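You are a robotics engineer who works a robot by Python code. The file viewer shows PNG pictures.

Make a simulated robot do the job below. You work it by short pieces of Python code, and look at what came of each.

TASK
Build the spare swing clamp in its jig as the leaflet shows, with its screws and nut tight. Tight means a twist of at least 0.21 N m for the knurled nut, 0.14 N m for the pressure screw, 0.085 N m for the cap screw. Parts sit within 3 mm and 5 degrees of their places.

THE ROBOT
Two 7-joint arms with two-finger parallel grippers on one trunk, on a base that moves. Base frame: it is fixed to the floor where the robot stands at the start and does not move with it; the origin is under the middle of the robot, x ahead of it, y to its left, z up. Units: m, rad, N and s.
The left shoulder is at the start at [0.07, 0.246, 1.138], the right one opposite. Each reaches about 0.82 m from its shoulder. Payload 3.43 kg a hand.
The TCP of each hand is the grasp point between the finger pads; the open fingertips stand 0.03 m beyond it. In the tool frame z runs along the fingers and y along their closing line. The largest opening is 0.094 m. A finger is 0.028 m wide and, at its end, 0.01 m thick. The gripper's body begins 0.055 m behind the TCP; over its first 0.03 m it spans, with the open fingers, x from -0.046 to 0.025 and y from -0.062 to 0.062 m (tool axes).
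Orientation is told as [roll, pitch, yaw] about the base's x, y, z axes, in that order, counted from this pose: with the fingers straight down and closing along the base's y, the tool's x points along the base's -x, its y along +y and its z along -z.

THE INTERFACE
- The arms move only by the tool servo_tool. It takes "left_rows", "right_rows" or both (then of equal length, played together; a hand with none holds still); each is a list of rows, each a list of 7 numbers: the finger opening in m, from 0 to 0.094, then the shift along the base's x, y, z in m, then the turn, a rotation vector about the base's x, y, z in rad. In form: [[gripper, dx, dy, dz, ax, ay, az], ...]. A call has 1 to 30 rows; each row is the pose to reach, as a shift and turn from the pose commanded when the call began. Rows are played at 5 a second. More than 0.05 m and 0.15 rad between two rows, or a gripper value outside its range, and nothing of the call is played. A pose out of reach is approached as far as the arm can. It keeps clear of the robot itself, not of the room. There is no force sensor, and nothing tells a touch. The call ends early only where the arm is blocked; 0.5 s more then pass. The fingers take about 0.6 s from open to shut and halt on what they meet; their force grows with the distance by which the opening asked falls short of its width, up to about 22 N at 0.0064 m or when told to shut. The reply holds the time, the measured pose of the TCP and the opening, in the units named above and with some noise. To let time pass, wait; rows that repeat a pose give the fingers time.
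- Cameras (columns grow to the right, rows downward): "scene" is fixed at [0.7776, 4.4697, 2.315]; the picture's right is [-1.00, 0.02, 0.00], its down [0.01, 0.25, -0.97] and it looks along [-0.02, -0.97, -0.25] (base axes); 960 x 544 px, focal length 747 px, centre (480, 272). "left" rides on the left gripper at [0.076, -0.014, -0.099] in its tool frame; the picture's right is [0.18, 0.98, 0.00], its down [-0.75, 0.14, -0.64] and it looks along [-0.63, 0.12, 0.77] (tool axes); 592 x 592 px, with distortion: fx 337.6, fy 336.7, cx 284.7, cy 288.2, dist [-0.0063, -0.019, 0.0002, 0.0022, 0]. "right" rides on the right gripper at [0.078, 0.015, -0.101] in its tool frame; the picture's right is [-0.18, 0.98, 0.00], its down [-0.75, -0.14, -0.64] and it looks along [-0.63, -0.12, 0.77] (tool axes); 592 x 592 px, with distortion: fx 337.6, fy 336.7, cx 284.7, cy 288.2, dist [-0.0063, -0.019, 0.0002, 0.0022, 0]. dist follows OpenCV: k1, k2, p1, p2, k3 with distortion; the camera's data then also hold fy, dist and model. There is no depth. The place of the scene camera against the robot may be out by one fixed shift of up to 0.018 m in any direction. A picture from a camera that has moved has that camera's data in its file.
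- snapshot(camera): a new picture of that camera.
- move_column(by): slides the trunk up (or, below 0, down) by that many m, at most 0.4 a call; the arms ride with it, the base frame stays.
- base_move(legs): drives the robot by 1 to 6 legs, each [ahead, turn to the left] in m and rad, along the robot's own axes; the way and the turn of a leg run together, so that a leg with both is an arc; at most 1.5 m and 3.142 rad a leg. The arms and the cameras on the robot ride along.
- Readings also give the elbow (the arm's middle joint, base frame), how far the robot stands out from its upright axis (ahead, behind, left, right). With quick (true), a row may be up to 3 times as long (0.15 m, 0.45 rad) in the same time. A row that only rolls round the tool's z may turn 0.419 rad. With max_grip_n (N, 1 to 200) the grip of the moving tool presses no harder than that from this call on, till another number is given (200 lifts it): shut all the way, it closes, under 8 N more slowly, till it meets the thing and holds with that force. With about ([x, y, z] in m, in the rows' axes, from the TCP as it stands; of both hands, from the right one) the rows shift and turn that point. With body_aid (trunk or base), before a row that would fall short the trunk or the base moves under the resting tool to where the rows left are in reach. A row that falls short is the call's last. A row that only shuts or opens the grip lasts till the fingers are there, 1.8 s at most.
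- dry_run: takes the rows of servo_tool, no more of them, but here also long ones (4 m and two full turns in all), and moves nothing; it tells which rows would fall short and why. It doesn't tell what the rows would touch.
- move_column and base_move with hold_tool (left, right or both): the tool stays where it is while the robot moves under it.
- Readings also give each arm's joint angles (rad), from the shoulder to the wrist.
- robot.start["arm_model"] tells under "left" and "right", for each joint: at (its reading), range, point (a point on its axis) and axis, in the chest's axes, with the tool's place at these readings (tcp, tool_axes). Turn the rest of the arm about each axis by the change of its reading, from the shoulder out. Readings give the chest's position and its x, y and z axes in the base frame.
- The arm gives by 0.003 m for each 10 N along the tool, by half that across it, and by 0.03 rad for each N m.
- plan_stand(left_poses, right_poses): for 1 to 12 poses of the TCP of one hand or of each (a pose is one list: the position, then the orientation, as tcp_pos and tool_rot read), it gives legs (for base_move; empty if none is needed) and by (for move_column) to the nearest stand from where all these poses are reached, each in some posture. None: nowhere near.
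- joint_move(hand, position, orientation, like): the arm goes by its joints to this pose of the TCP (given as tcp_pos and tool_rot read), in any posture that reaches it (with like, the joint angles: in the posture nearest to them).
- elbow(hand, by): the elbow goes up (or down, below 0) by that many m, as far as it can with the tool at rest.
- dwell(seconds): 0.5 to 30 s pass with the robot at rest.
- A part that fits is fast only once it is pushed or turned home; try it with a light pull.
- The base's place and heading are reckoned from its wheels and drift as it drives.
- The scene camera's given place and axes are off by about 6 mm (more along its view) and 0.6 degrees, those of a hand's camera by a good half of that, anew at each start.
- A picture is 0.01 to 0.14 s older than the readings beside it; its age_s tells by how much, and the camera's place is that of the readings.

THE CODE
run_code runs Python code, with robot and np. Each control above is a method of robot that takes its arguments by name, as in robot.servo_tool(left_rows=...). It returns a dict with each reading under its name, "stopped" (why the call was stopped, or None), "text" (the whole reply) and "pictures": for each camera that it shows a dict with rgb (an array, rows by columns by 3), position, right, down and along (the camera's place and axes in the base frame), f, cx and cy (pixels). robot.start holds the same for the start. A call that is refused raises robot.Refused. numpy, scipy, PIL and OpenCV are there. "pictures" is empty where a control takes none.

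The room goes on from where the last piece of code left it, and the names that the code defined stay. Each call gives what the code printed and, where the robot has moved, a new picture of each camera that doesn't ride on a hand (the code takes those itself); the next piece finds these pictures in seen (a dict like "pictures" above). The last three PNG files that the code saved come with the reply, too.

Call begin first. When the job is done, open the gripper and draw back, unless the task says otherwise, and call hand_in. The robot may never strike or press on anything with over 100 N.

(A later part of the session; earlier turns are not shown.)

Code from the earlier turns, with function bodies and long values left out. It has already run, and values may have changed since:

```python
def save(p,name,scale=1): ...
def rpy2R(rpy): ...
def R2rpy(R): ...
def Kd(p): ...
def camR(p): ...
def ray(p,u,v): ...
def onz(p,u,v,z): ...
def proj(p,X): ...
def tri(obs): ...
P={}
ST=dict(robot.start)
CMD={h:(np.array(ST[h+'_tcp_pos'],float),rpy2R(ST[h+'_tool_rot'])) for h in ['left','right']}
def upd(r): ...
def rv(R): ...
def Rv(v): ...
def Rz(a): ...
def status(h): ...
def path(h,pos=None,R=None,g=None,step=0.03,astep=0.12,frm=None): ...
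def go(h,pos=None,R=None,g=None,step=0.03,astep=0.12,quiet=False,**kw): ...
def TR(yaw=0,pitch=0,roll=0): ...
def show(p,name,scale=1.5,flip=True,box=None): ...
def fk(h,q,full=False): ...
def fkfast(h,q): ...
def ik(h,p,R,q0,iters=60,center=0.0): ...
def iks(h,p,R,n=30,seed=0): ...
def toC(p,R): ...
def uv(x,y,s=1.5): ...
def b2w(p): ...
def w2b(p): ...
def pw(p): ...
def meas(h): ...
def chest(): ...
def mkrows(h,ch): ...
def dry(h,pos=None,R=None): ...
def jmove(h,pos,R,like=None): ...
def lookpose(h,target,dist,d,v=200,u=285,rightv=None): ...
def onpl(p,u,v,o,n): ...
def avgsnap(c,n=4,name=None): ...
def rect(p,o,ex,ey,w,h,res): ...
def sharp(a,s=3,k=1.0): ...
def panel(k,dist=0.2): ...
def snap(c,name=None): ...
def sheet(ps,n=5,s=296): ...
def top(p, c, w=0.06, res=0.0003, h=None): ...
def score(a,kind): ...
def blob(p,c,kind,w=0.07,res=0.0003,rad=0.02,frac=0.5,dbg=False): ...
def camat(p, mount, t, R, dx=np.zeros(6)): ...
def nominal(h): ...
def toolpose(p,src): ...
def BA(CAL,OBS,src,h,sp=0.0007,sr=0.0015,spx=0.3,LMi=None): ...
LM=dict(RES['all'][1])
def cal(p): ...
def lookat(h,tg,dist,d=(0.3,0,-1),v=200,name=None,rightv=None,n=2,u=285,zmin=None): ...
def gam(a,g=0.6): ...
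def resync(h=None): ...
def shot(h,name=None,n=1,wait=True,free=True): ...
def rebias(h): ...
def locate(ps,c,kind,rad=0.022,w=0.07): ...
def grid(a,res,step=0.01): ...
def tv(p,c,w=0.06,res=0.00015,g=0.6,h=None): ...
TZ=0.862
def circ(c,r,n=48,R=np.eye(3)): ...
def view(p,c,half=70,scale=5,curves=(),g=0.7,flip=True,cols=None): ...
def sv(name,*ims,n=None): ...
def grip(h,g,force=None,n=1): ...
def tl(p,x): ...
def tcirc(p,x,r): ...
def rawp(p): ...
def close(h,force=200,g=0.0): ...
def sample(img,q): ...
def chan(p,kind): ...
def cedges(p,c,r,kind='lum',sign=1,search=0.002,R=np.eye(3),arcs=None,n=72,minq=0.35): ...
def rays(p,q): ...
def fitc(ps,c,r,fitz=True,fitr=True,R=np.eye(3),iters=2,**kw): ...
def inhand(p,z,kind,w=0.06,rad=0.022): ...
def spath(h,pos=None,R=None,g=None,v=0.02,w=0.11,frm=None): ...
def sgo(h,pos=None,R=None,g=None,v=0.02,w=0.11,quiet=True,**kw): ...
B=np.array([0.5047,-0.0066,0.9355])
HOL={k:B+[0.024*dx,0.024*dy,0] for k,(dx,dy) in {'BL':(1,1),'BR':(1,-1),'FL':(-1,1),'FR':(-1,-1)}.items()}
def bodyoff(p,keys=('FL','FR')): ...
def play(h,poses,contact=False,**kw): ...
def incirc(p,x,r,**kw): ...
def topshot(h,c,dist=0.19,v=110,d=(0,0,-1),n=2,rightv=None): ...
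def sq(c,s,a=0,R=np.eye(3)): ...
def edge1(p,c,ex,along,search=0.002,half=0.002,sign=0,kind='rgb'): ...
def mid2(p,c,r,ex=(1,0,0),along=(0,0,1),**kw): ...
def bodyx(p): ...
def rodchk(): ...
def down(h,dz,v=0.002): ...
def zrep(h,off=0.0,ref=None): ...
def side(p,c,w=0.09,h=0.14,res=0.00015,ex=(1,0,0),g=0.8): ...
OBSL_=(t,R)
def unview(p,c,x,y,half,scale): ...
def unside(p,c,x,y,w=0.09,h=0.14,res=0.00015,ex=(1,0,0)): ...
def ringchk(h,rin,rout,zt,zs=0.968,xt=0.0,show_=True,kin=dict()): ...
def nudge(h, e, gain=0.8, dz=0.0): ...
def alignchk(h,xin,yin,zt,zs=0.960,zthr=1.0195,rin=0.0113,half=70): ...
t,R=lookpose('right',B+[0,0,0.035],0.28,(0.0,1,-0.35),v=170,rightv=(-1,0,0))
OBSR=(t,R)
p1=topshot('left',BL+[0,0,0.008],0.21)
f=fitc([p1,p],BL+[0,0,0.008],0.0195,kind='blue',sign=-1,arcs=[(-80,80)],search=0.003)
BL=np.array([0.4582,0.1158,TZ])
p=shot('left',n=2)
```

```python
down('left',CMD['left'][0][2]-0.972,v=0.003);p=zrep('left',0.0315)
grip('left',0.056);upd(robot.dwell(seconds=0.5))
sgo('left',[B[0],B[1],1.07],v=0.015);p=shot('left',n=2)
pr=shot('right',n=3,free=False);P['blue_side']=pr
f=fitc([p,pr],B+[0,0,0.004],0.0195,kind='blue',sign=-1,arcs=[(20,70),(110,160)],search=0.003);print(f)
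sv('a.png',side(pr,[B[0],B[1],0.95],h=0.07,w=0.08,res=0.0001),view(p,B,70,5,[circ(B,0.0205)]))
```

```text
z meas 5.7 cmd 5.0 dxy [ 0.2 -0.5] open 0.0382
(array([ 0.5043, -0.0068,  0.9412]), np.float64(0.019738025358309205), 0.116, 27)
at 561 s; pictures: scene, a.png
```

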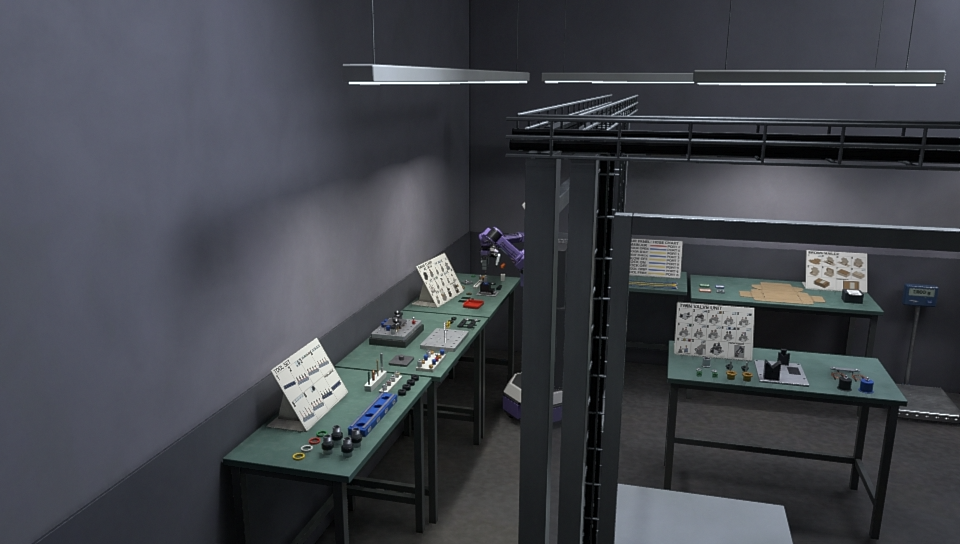

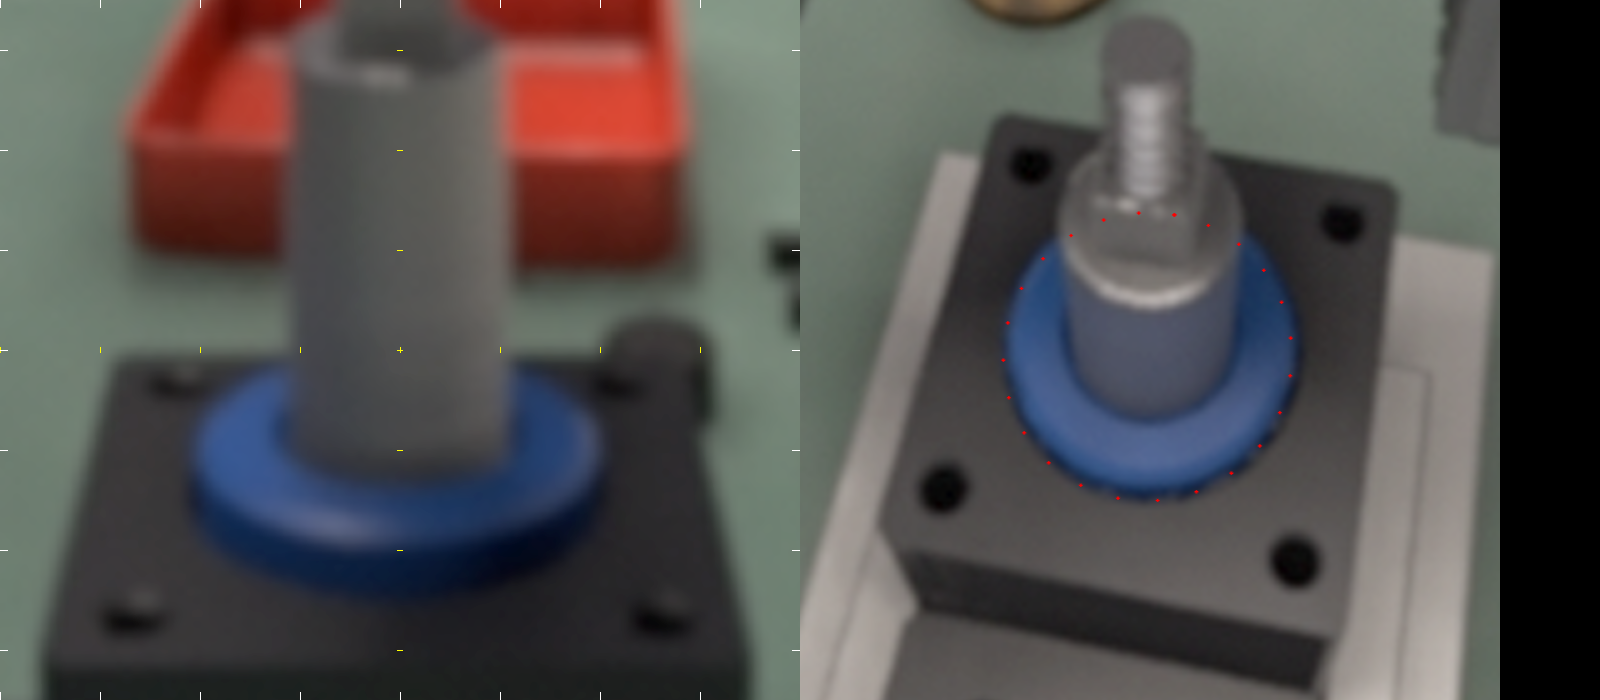

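```python
def obs_left():
    sgo('left',[0.5,0.16,1.08],TR(-30),v=0.03,w=0.14);sgo('left',[0.5,0.19,1.08],TR(-70,-20),g=0.094,v=0.03,w=0.14);sgo('left',*OBSL_,v=0.03,w=0.14)
sgo('right',[0.55,-0.22,1.08],TR(60,-10),v=0.03,w=0.14)
obs_left()
CV=np.array([0.699,-0.233,0.874])
p1=topshot('right',CV,0.23,d=(0.12,0,-1),v=130)
sgo('right',[CV[0],CV[1],0.95],TR(-36.5),g=0.088,v=0.03,w=0.14);p=shot('right',n=2)
CH=[]
for k in range(4):
    c=CV+Rz(np.radians(-36.5+90*k))@[0.024,0.024,0]
    f=fitc([p1,p],c,0.0035,sign=1,search=0.002);print(f);CH.append(f[0])
CH=np.array(CH);print(CH.mean(0))
ang=lambda v:np.degrees(np.arctan2(v[1],v[0]))
print([round((ang(CH[k]-CH[(k+2)%4])-45-90*k+180)%360-180,2) for k in range(2)])
sv('a.png',tv(p1,CH.mean(0),0.11,0.00015),view(p,CV,90,4,[circ(c,0.0035,24) for c in CH]+[sq(np.r_[CH.mean(0)[:2],TZ],0.064,-36.5)]))
```

```text
(array([ 0.7333, -0.2288,  0.8709]), np.float64(0.0036875968609574516), 0.154, 142)
(array([ 0.6943, -0.2   ,  0.8716]), np.float64(0.0036882624922799034), 0.06, 144)
(array([ 0.6654, -0.2388,  0.8722]), np.float64(0.003770944446342932), 0.119, 144)
(array([ 0.7043, -0.2679,  0.8709]), np.float64(0.003646807680536824), 0.118, 133)
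[ 0.6993 -0.2339  0.8714]
[np.float64(-36.67), np.float64(-36.66)]
at 576 s; pictures: scene, a.png
```

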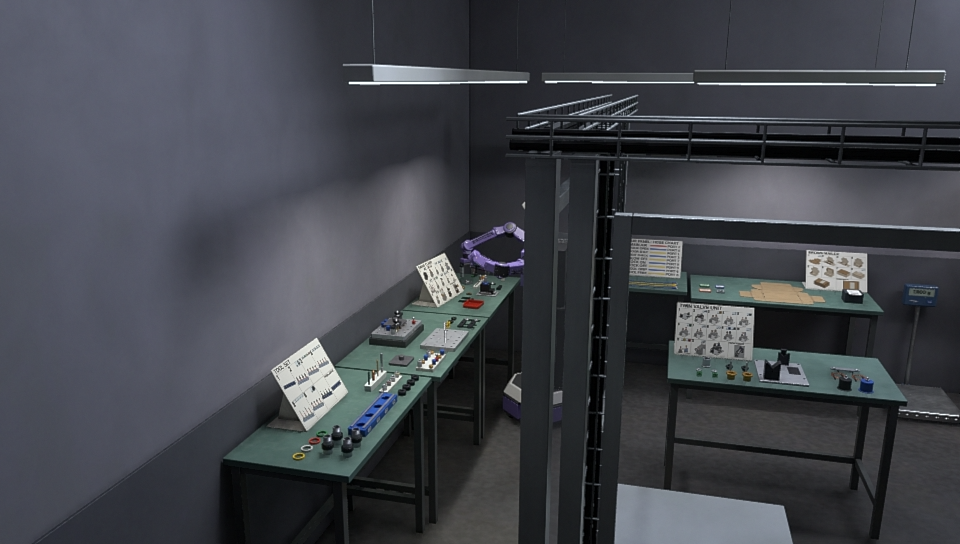

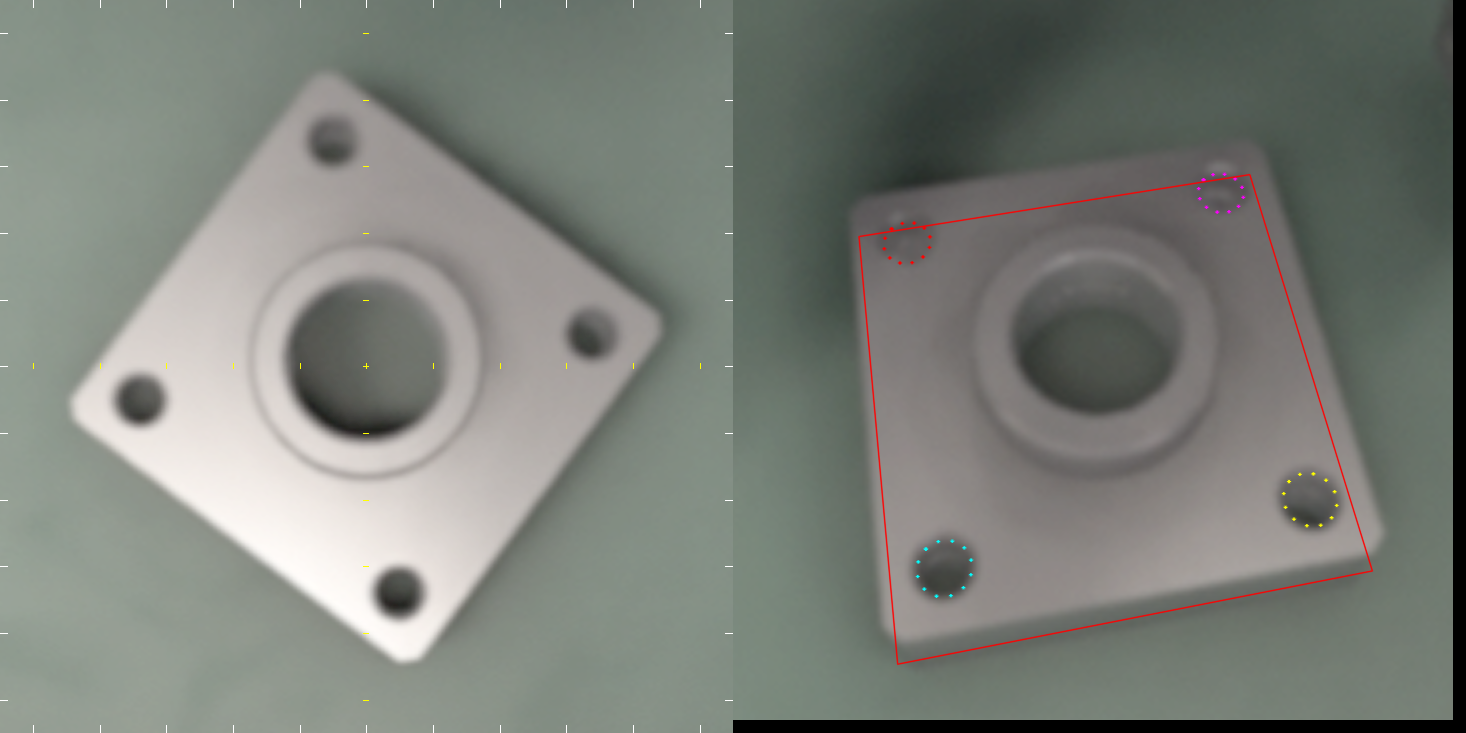

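```python
CV=np.array([0.6993,-0.2339,TZ])
sgo('right',CV+[0,0,0.0338],TR(-36.7),g=0.08,v=0.01)
grip('right',0.07);print(close('right'))
sgo('right',CV+[0,0,0.042],v=0.003);p=shot('right',n=2);print(ST['right_opening'])
def coverin(p):
    H=[incirc(p,[0.024,s*0.024,0.0238],0.0037,sign=1,search=0.002)[0] for s in(1,-1)];H=np.array(H)
    print('holes in tool',H*1000,'centre',(H.mean(0)-[0.024,0,0])*1000,'turn',np.degrees((H[0]-H[1])[0]/0.048))
    return H.mean(0)-[0.024,0,0]
cin=coverin(p)
sv('a.png',view(p,tl(p,[0,0,0.025]),110,4,[tcirc(p,[cin[0],cin[1],0.017],0.012),sq(tl(p,cin),0.064,0,p['tool'][1])]))
```

```text
0.064
0.064
holes in tool [[ 24.5353  24.3915  23.8   ]
 [ 23.9631 -24.4679  23.8   ]] centre [ 0.2492 -0.0382 23.8   ] turn 0.6829913881882985
at 582 s; pictures: scene, a.png
```

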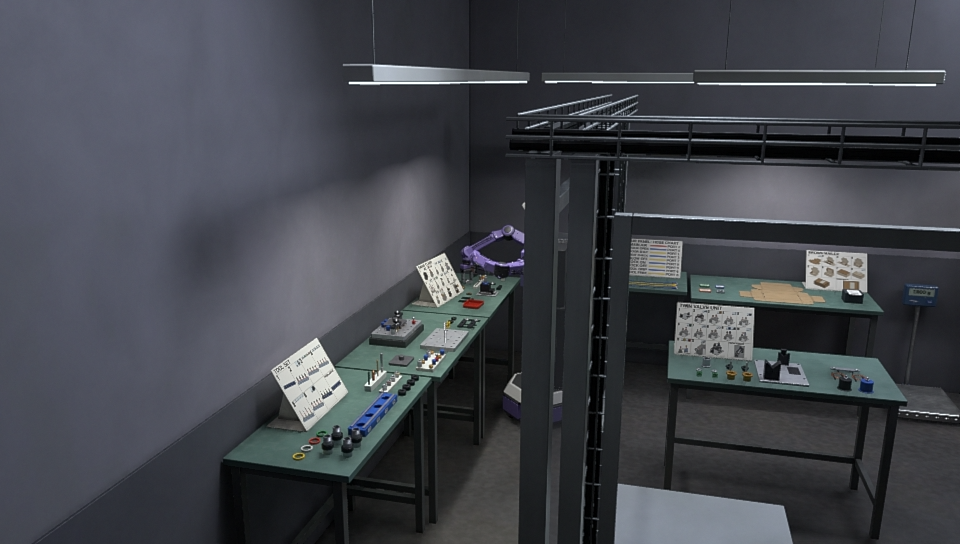

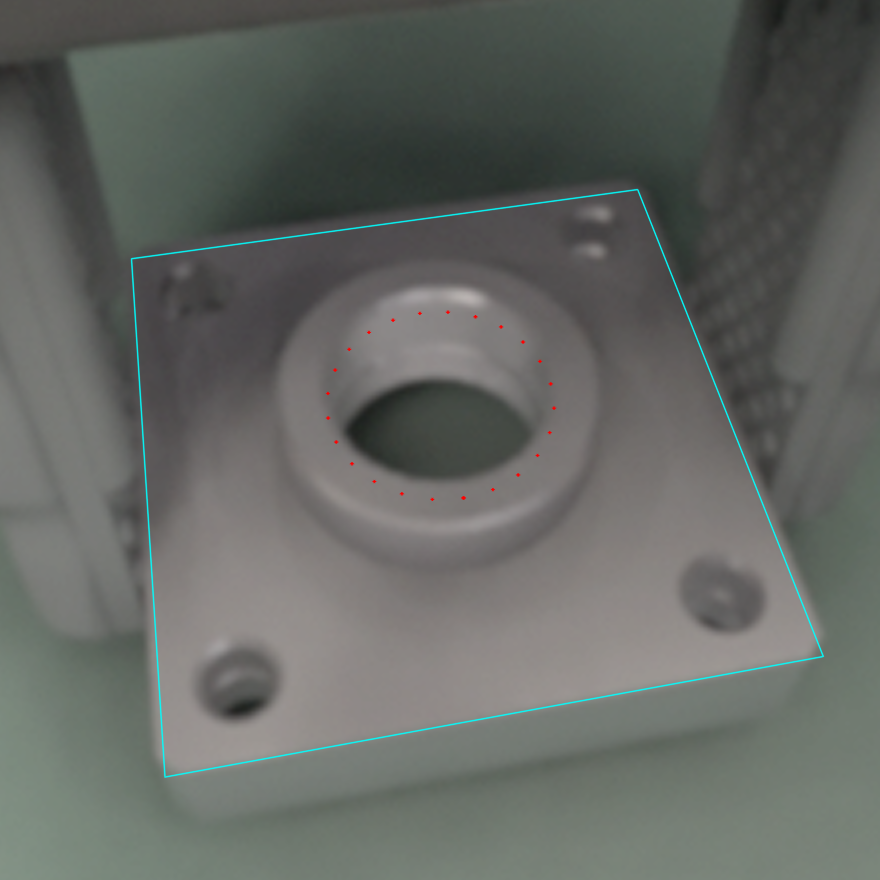

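```python
sgo('right',CV+[-0.02,0,0.21],v=0.015);assert ST['right_opening']>0.06
sgo('right',[B[0]+0.0008,B[1],1.07],TR(0),v=0.018,w=0.08);p=shot('right');cin=coverin(p)
sgo('right',[B[0]+0.0008,B[1],1.021],v=0.006)
pr=shot('right',n=2);pl=shot('left',n=2,wait=False,free=False)
t=pr['tool'][0]
ty=mid2(pr,[B[0],B[1],1.0195],0.0047,ex=(0,1,0),half=0.0015,search=0.002,kind='green',sign=1);print(ty,(t-B)*1000)
sv('a.png',view(pr,tl(pr,[0,0,0.02]),100,4,[tcirc(pr,[0.001,0,0.014],0.012),circ([B[0],B[1],1.022],0.0047,24),sq(tl(pr,[0.001,0,0.0216]),0.064,0,pr['tool'][1])]),side(pl,[B[0],B[1],0.98],h=0.11,w=0.1,res=0.000125,ex=(-1,0,0)))
```

```text
holes in tool [[ 24.5876  24.4682  23.8   ]
 [ 24.5127 -24.1962  23.8   ]] centre [ 0.5502  0.136  23.8   ] turn 0.08945476793706192
(0.00044768724554892613, 0.009210340955788425) [ 0.1477  0.5648 85.5751]
at 594 s; pictures: scene, a.png
```

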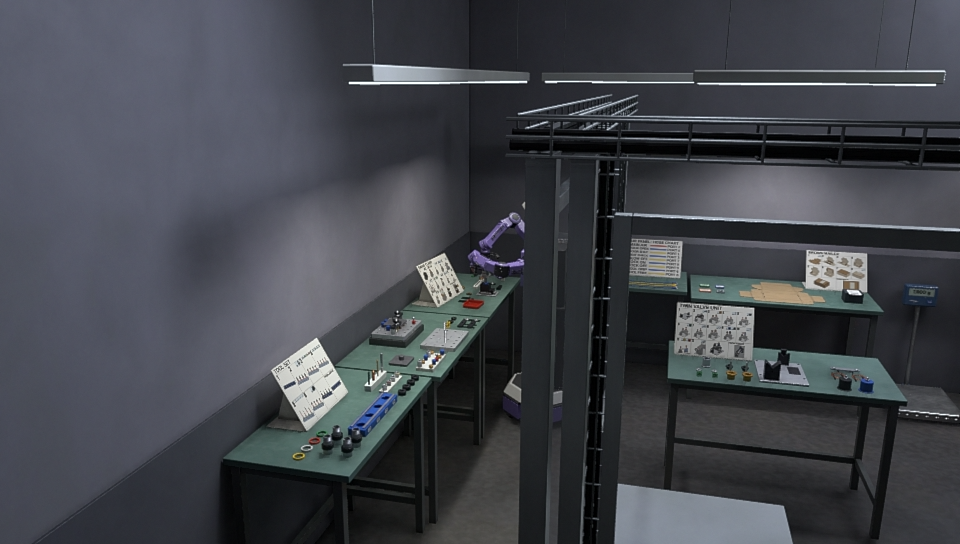

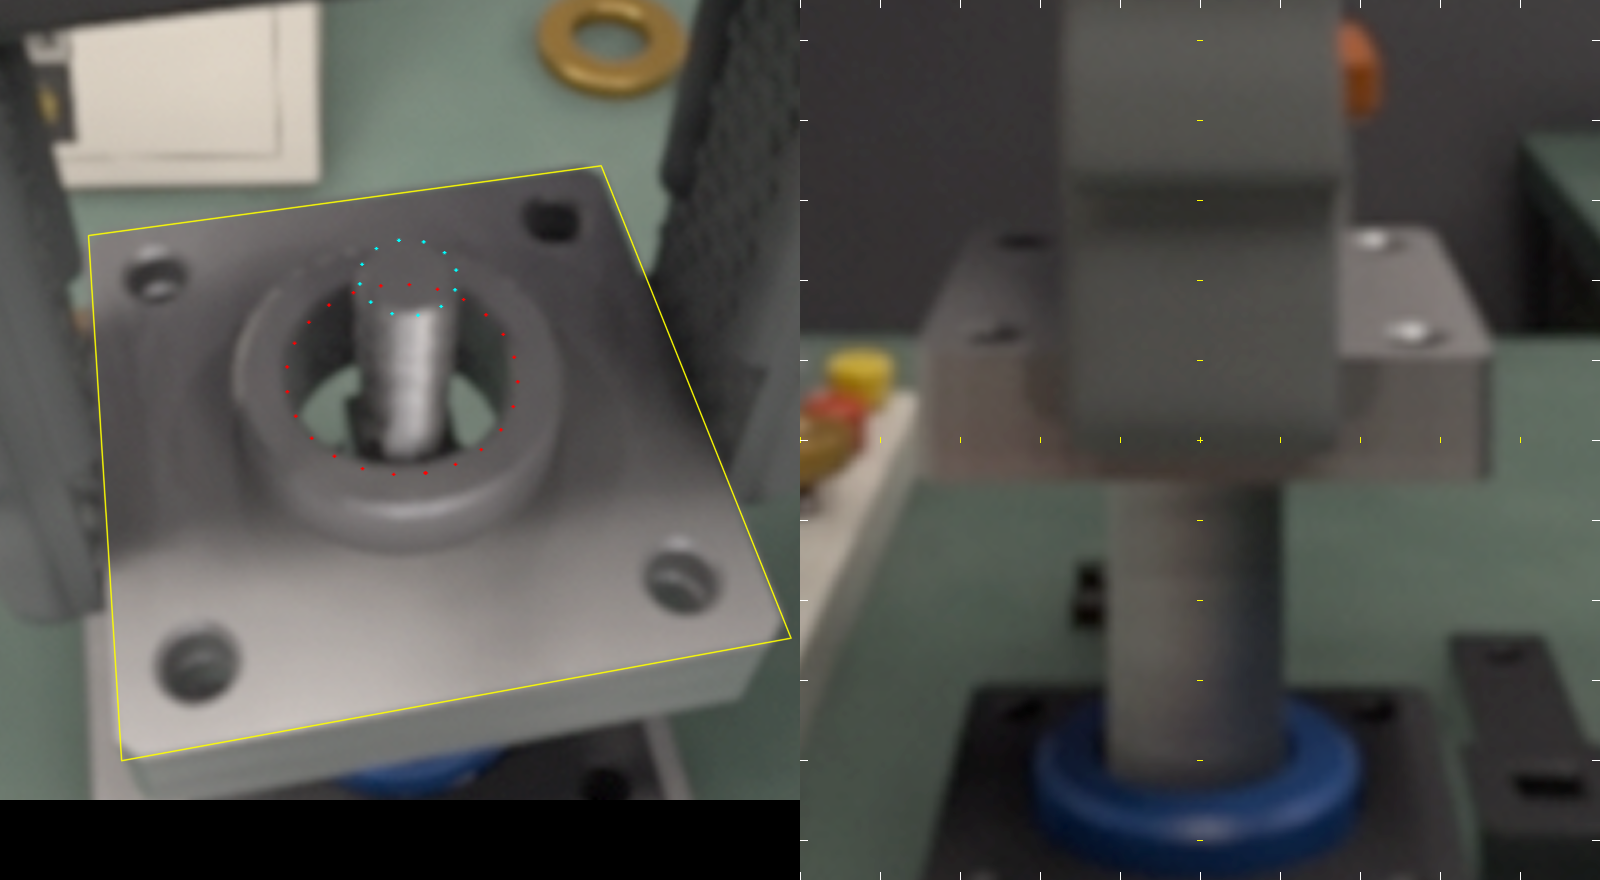

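```python
def coverchk(zs=0.955,img=True):
    pr=shot('right',n=2,free=False);pl=shot('left',n=2,wait=False,free=False);t=pr['tool'][0]
    cx=mid2(pl,[t[0],t[1]+0.030,t[2]-0.028],0.032,half=0.003,search=0.002)
    bx=mid2(pl,B+[0,0.030,-0.008],0.032,half=0.003,search=0.002)
    ex=t[0]+cx[0]-B[0]-bx[0]
    print('ex',round(ex*1000,2),'w',round(cx[1]*1000,1),round(bx[1]*1000,1),'z',round((t[2]-0.0345-B[2])*1000,1),'cmd z',round((CMD['right'][0][2]-0.0345-B[2])*1000,1),'dxy',((t-CMD['right'][0])[:2]*1000).round(1))
    if img:sv('a.png',view(pr,tl(pr,[0,0,0.025]),110,4),side(pl,[B[0],B[1]+0.031,0.96],h=0.11,w=0.1,res=0.000125,ex=(-1,0,0)))
    return ex,pr,pl
ex,pr,pl=coverchk()
nudge('right',[ex,0],gain=1.0);ex,pr,pl=coverchk()
if abs(ex)>0.0004: nudge('right',[ex,0],gain=1.0);ex,pr,pl=coverchk()
for dz in [0.008,0.008,0.012]:
    down('right',dz,v=0.002);ex,pr,pl=coverchk()
    if pr['tool'][0][2]-CMD['right'][0][2]>0.002:break
```

```text
ex -0.96 w 63.9 63.6 z 51.2 cmd z 51.0 dxy [-0.9  0.8]
ex -0.4 w 64.0 63.6 z 50.9 cmd z 51.0 dxy [-0.9 -0. ]
ex 0.1 w 63.8 63.7 z 51.6 cmd z 51.0 dxy [-0.3  0.4]
ex 1.75 w 66.4 63.6 z 42.1 cmd z 43.0 dxy [-0.7  0.3]
ex -0.22 w 62.0 63.6 z 35.0 cmd z 35.0 dxy [-0.7  0.6]
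ex 1.32 w 63.0 63.5 z 22.0 cmd z 23.0 dxy [0.  0.2]
at 603 s; pictures: scene, a.png
```

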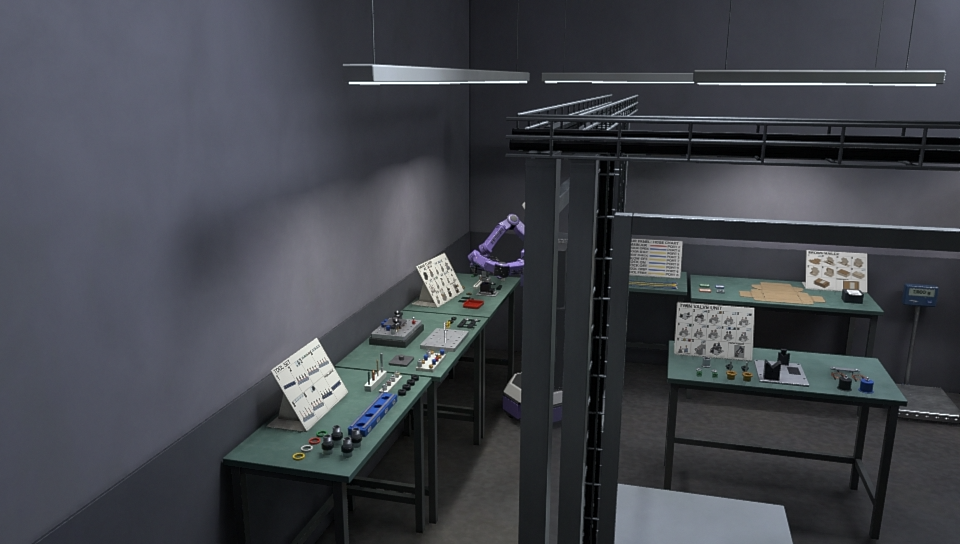

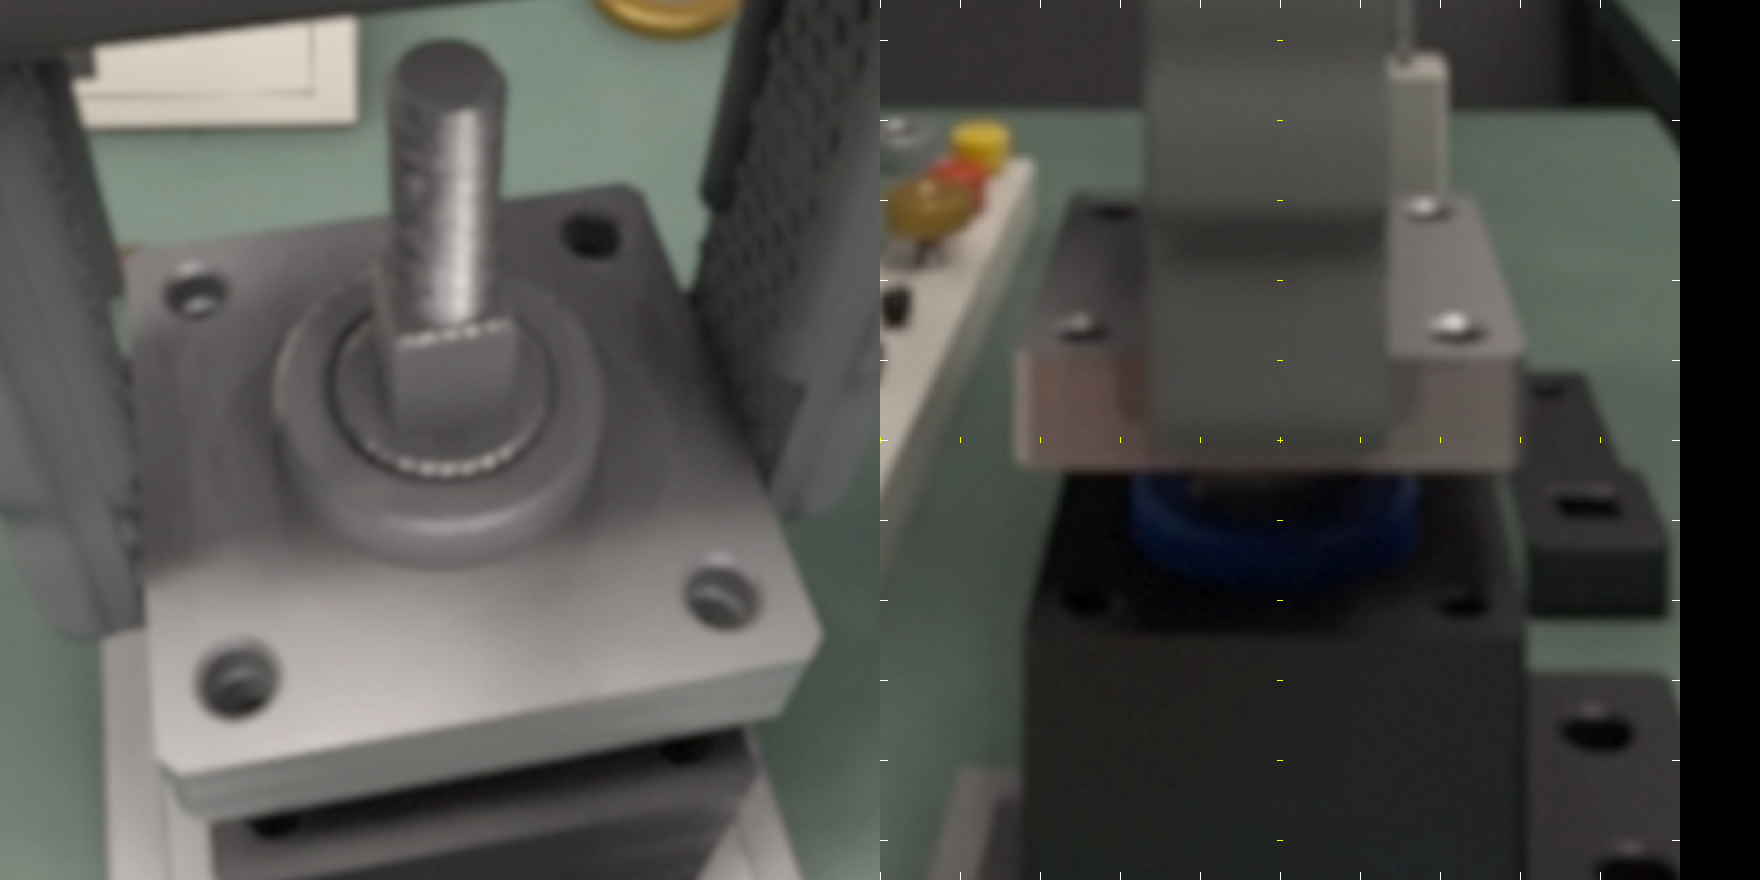

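```python
def coverfull(img=True):
    pr=shot('right',n=3,free=False);pl=shot('left',n=3,wait=False,free=False);t=pr['tool'][0]
    zt=t[2]-0.021
    cx=mid2(pl,[B[0],B[1]+0.030,zt-0.007],0.032,half=0.004,search=0.002)
    bx=mid2(pl,B+[0,0.030,-0.008],0.032,half=0.004,search=0.002)
    fe=[edge1(pr,[B[0]-0.032,B[1]+s*0.022,zt],(-1,0,0),(0,1,0),half=0.005,search=0.002) for s in(1,-1)]
    pe=[edge1(pr,[B[0]-0.032,B[1]+s*0.022,B[2]],(-1,0,0),(0,1,0),half=0.005,search=0.002) for s in(1,-1)]
    sy=[mid2(pr,[B[0]-0.024,B[1],zt],0.032,ex=(0,1,0),along=(1,0,0),half=0.004,search=0.002)]
    sb=mid2(pr,[B[0]-0.030,B[1],B[2]-0.012],0.032,ex=(0,1,0),half=0.004,search=0.002)
    print('x near face',round((cx[0]-bx[0])*1000,2),'w',round(cx[1]*1000,1),round(bx[1]*1000,1),'| yaw cover',round(np.degrees((fe[0]-fe[1])/0.044),2),'body',round(np.degrees((pe[0]-pe[1])/0.044),2),np.round(np.array(fe+pe)*1000,2),'| y',np.round(np.array(sy).ravel()*1000,2),np.round(np.array(sb)*1000,2),'| gap',round((t[2]-0.0355-B[2])*1000,1),'rpy',np.degrees(R2rpy(pr['tool'][1])).round(2))
    if img:sv('a.png',grid(gam(rect(pr,[B[0]-0.031,B[1],0.94],[0,-1,0],[0,0,-1],0.1,0.09,0.000125)),0.000125),side(pl,[B[0],B[1]+0.031,0.94],h=0.09,w=0.1,res=0.000125,ex=(-1,0,0)))
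    return pr,pl
play('right',path('right',CMD['right'][0]+[-0.0005,0,-0.013],step=0.002),contact=True)
pr,pl=coverfull()
```

```text
x near face 0.36 w 63.2 63.5 | yaw cover 0.26 body 1.78 [ 0.32  0.13 -0.1  -1.47] | y [-0.19 64.25] [-0.75 63.41] | gap 9.4 rpy [0.04 0.11 0.12]
at 606 s; pictures: scene, a.png
```

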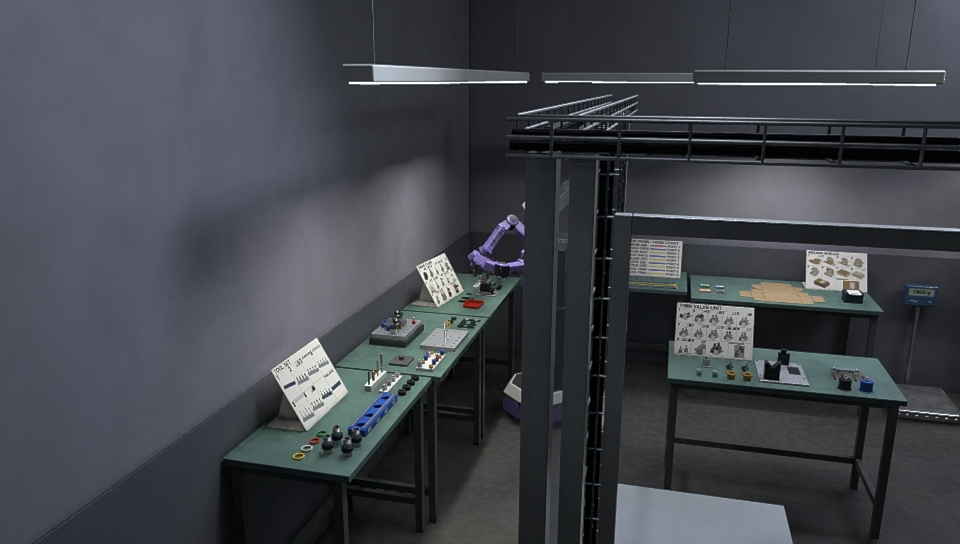

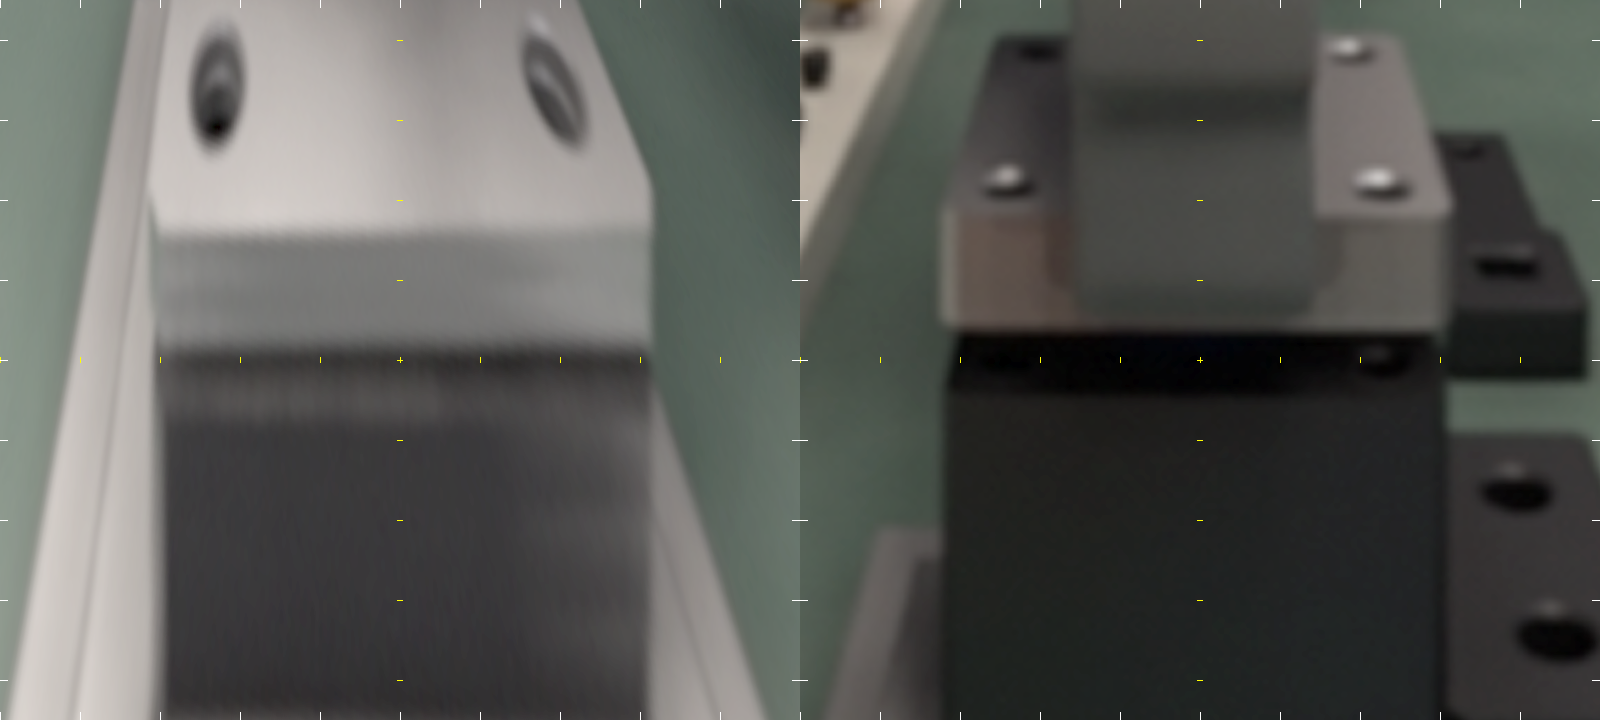

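```python
play('right',path('right',CMD['right'][0]+[-0.0002,-0.0004,-0.005],step=0.0015),contact=True);pr=zrep('right',0.0368)
down('right',0.002,v=0.001);pr=zrep('right',0.0368)
down('right',0.002,v=0.001);pr,pl=coverfull()
```

```text
z meas 2.3 cmd 2.7 dxy [ 0.3 -0. ] open 0.064
z meas 0.3 cmd 0.7 dxy [-0.9  0.9] open 0.064
x near face 0.4 w 64.0 63.6 | yaw cover 0.21 body 0.54 [-0.08 -0.24 -0.25 -0.66] | y [ 0.41 64.29] [-0.25 63.82] | gap 0.5 rpy [0.04 0.15 0.07]
at 610 s; pictures: scene, a.png
```

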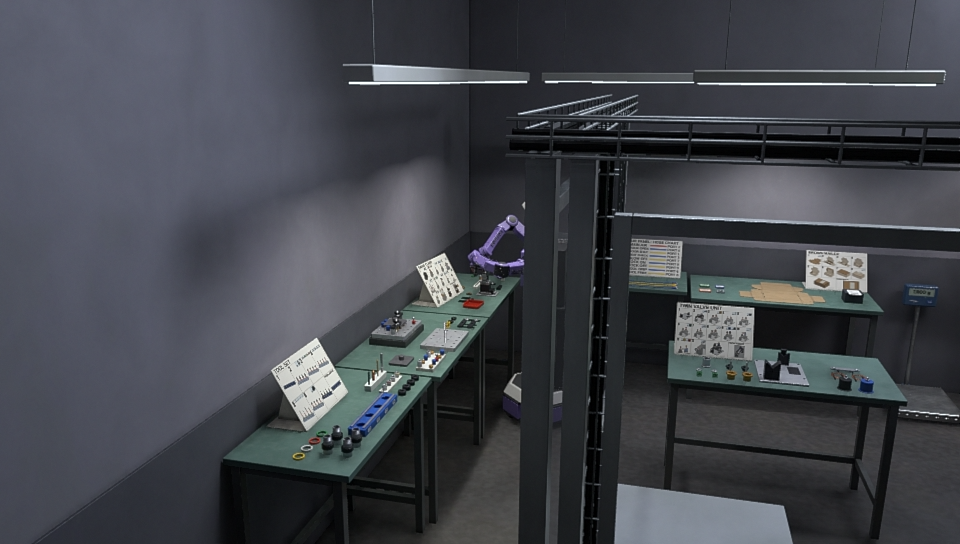

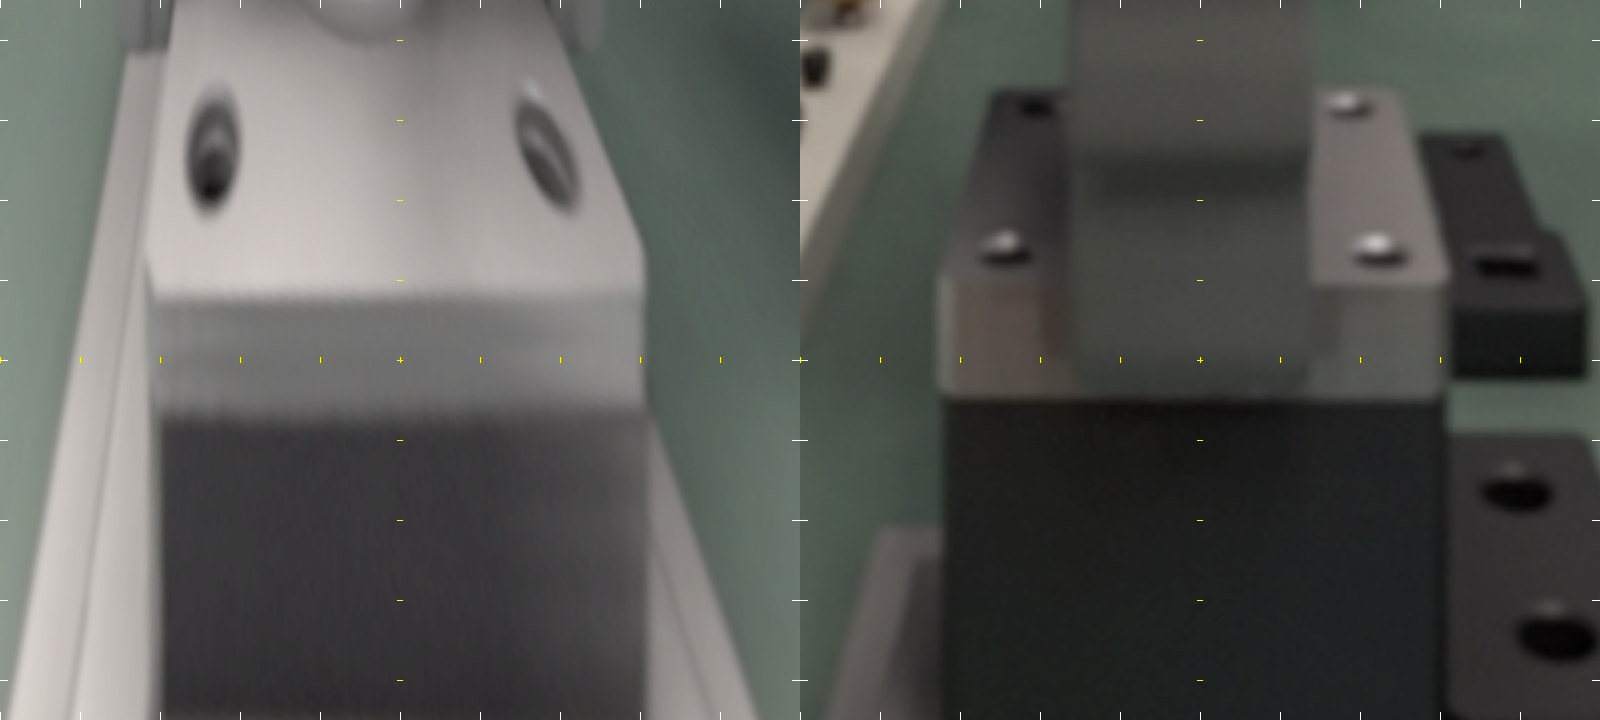

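```python
c0,Rc=CMD['right']
play('right',[(0,c0+[0,0,0.003],Rc),(0,c0+[-0.0003,-0.0007,0.003],Rc),(0,c0+[-0.0003,-0.0007,0.0015],Rc),(0,c0+[-0.0003,-0.0007,0.0003],Rc)],contact=True)
pr,pl=coverfull()
```

```text
x near face 0.08 w 63.7 63.5 | yaw cover 0.21 body 0.3 [1.31 1.15 0.69 0.46] | y [ 0.06 64.05] [ 0.21 65.11] | gap 1.2 rpy [0.05 0.12 0.06]
at 611 s; pictures: scene, a.png
```

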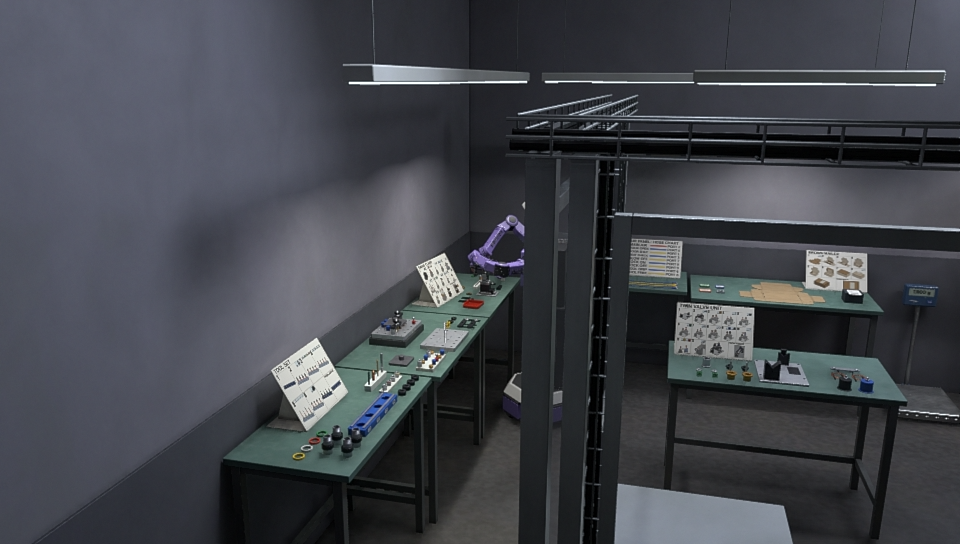

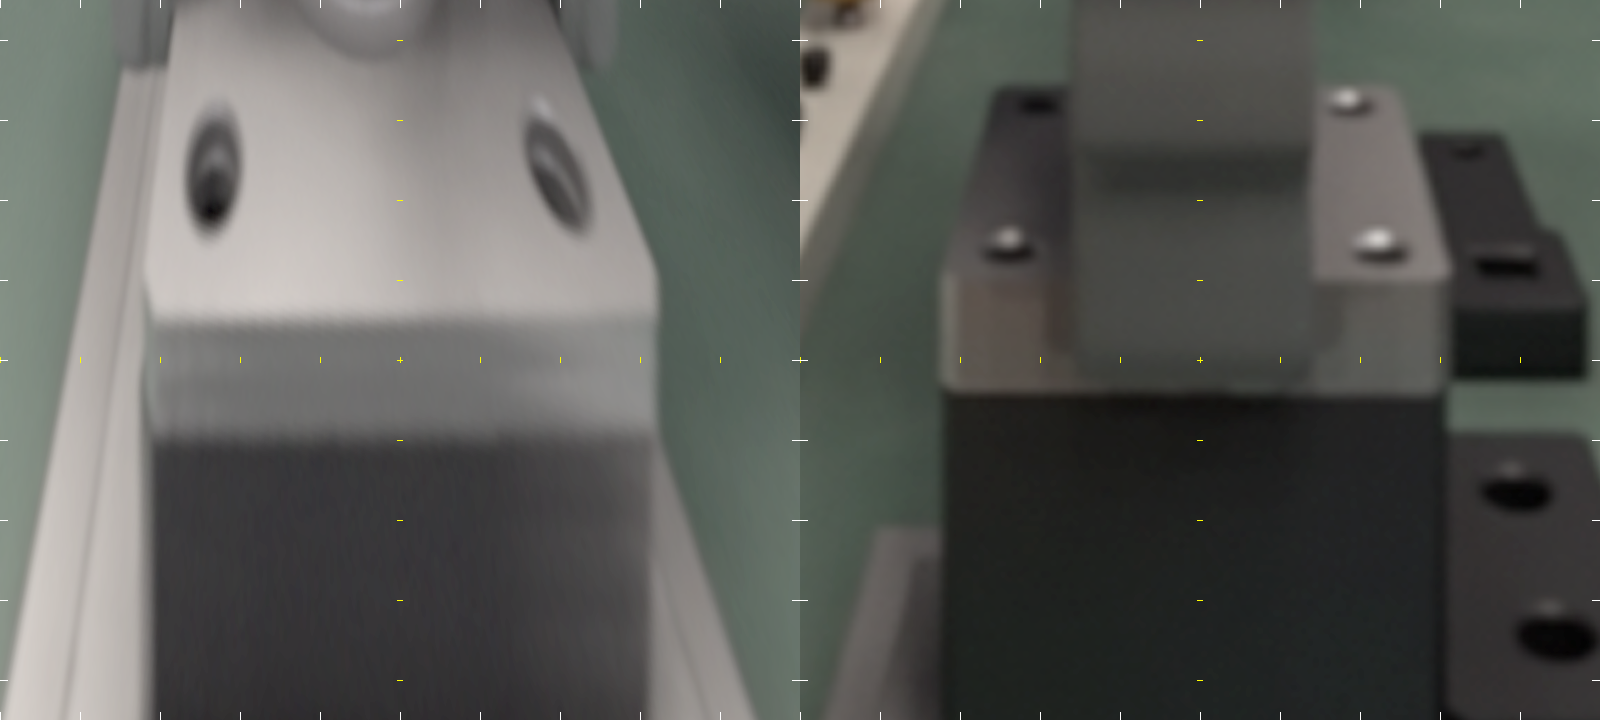

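```python
down('right',0.0005,v=0.001)
grip('right',0.08);upd(robot.dwell(seconds=0.5))
sgo('right',[B[0],B[1],1.075],v=0.015)
CZ=B[2]+0.014
ims=[];HP={}
for k in ['FL','BL','BR','FR']:
    c=np.r_[HOL[k][:2],CZ]
    t,R=lookpose('right',c,0.235,(0,0,-1),v=130);print(t)
    t[2]=max(t[2],1.068)
    sgo('right',t,R,v=0.02,w=0.12);p=shot('right',n=3);HP[k]=p
    ims.append(tv(p,c,0.024,0.00006))
sv('a.png',*ims);sv('b.png',tv(p,[B[0],B[1],CZ],0.1,0.00015))
```

```text
[0.5336 0.0149 1.0656]
[0.5816 0.0149 1.0656]
[ 0.5816 -0.0331  1.0656]
[ 0.5336 -0.0331  1.0656]
at 623 s; pictures: scene, a.png, b.png
```

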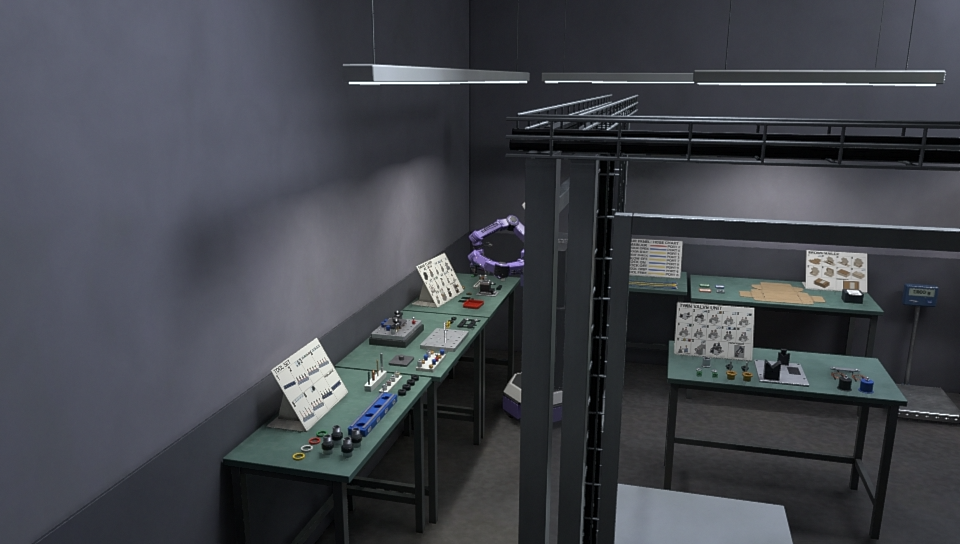

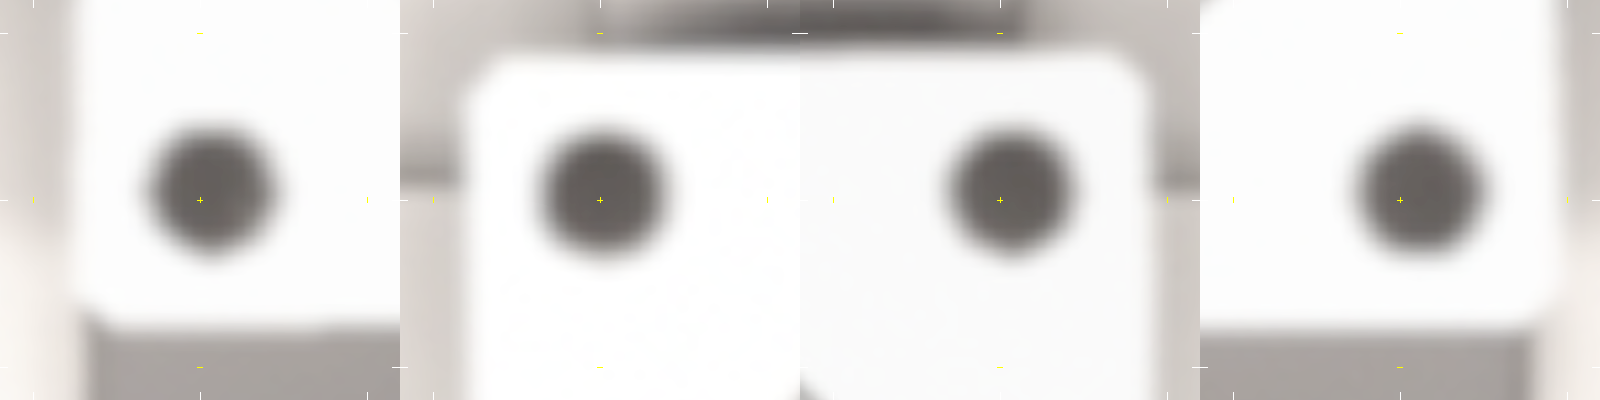

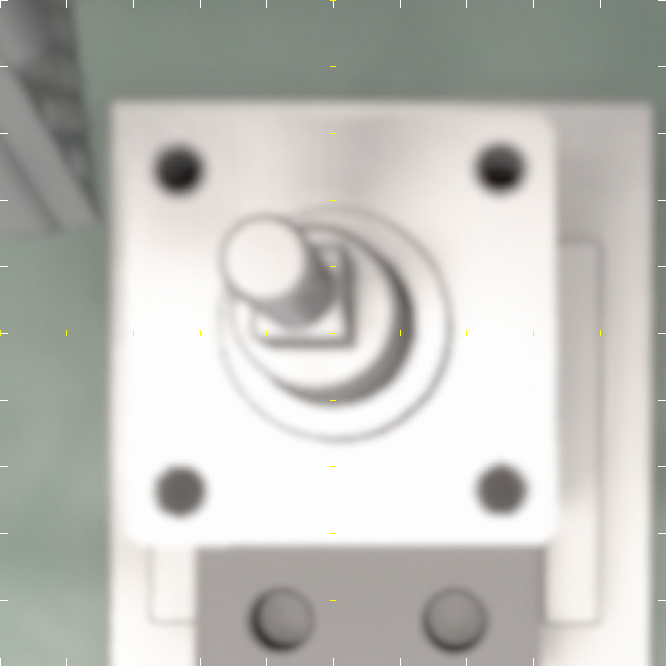

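```python
pl=shot('left',n=3,free=False);P['cover_side']=pl
sgo('right',[0.6,-0.15,1.05],TR(5),g=0.094,v=0.03)
SC={k:LM[k].copy() for k in['s1','s2','s3','s4']}
c=np.r_[SC['s1'][:2]+[0,-0.017],0.888]
q1=topshot('right',c,0.15,v=90,n=4);status('right')
q2=topshot('right',c,0.17,d=(1,0,-0.55),v=170,n=4);status('right')
sv('a.png',tv(q1,c,0.06,0.00007,g=0.55,h=0.03),grid(gam(rect(q2,c,[0,-1,0],[0,0,-1],0.06,0.04,0.00007),0.55),0.00007),n=1)
sv('b.png',side(pl,[B[0],B[1],0.975],h=0.11,w=0.1,res=0.000125,ex=(-1,0,0)))
```

```text
right pos [ 0.6663 -0.1366  0.9247] rpy [ 1.8  9.3 10.4] open 0.0937 err mm [-2.   0.7  0.2] deg [ 0.11 -0.01 -0.17] q [ 1.89  0.32  0.95  1.2  -0.48 -1.63  0.96] stop None
right pos [ 0.5816 -0.1373  0.9469] rpy [ -8.6 -39.9  13.4] open 0.0937 err mm [-1.9  0.   1. ] deg [ 0.26 -0.16 -0.08] q [ 2.3   0.56  0.7   2.26 -1.91 -1.09  2.02] stop None
at 630 s; pictures: scene, a.png, b.png
```

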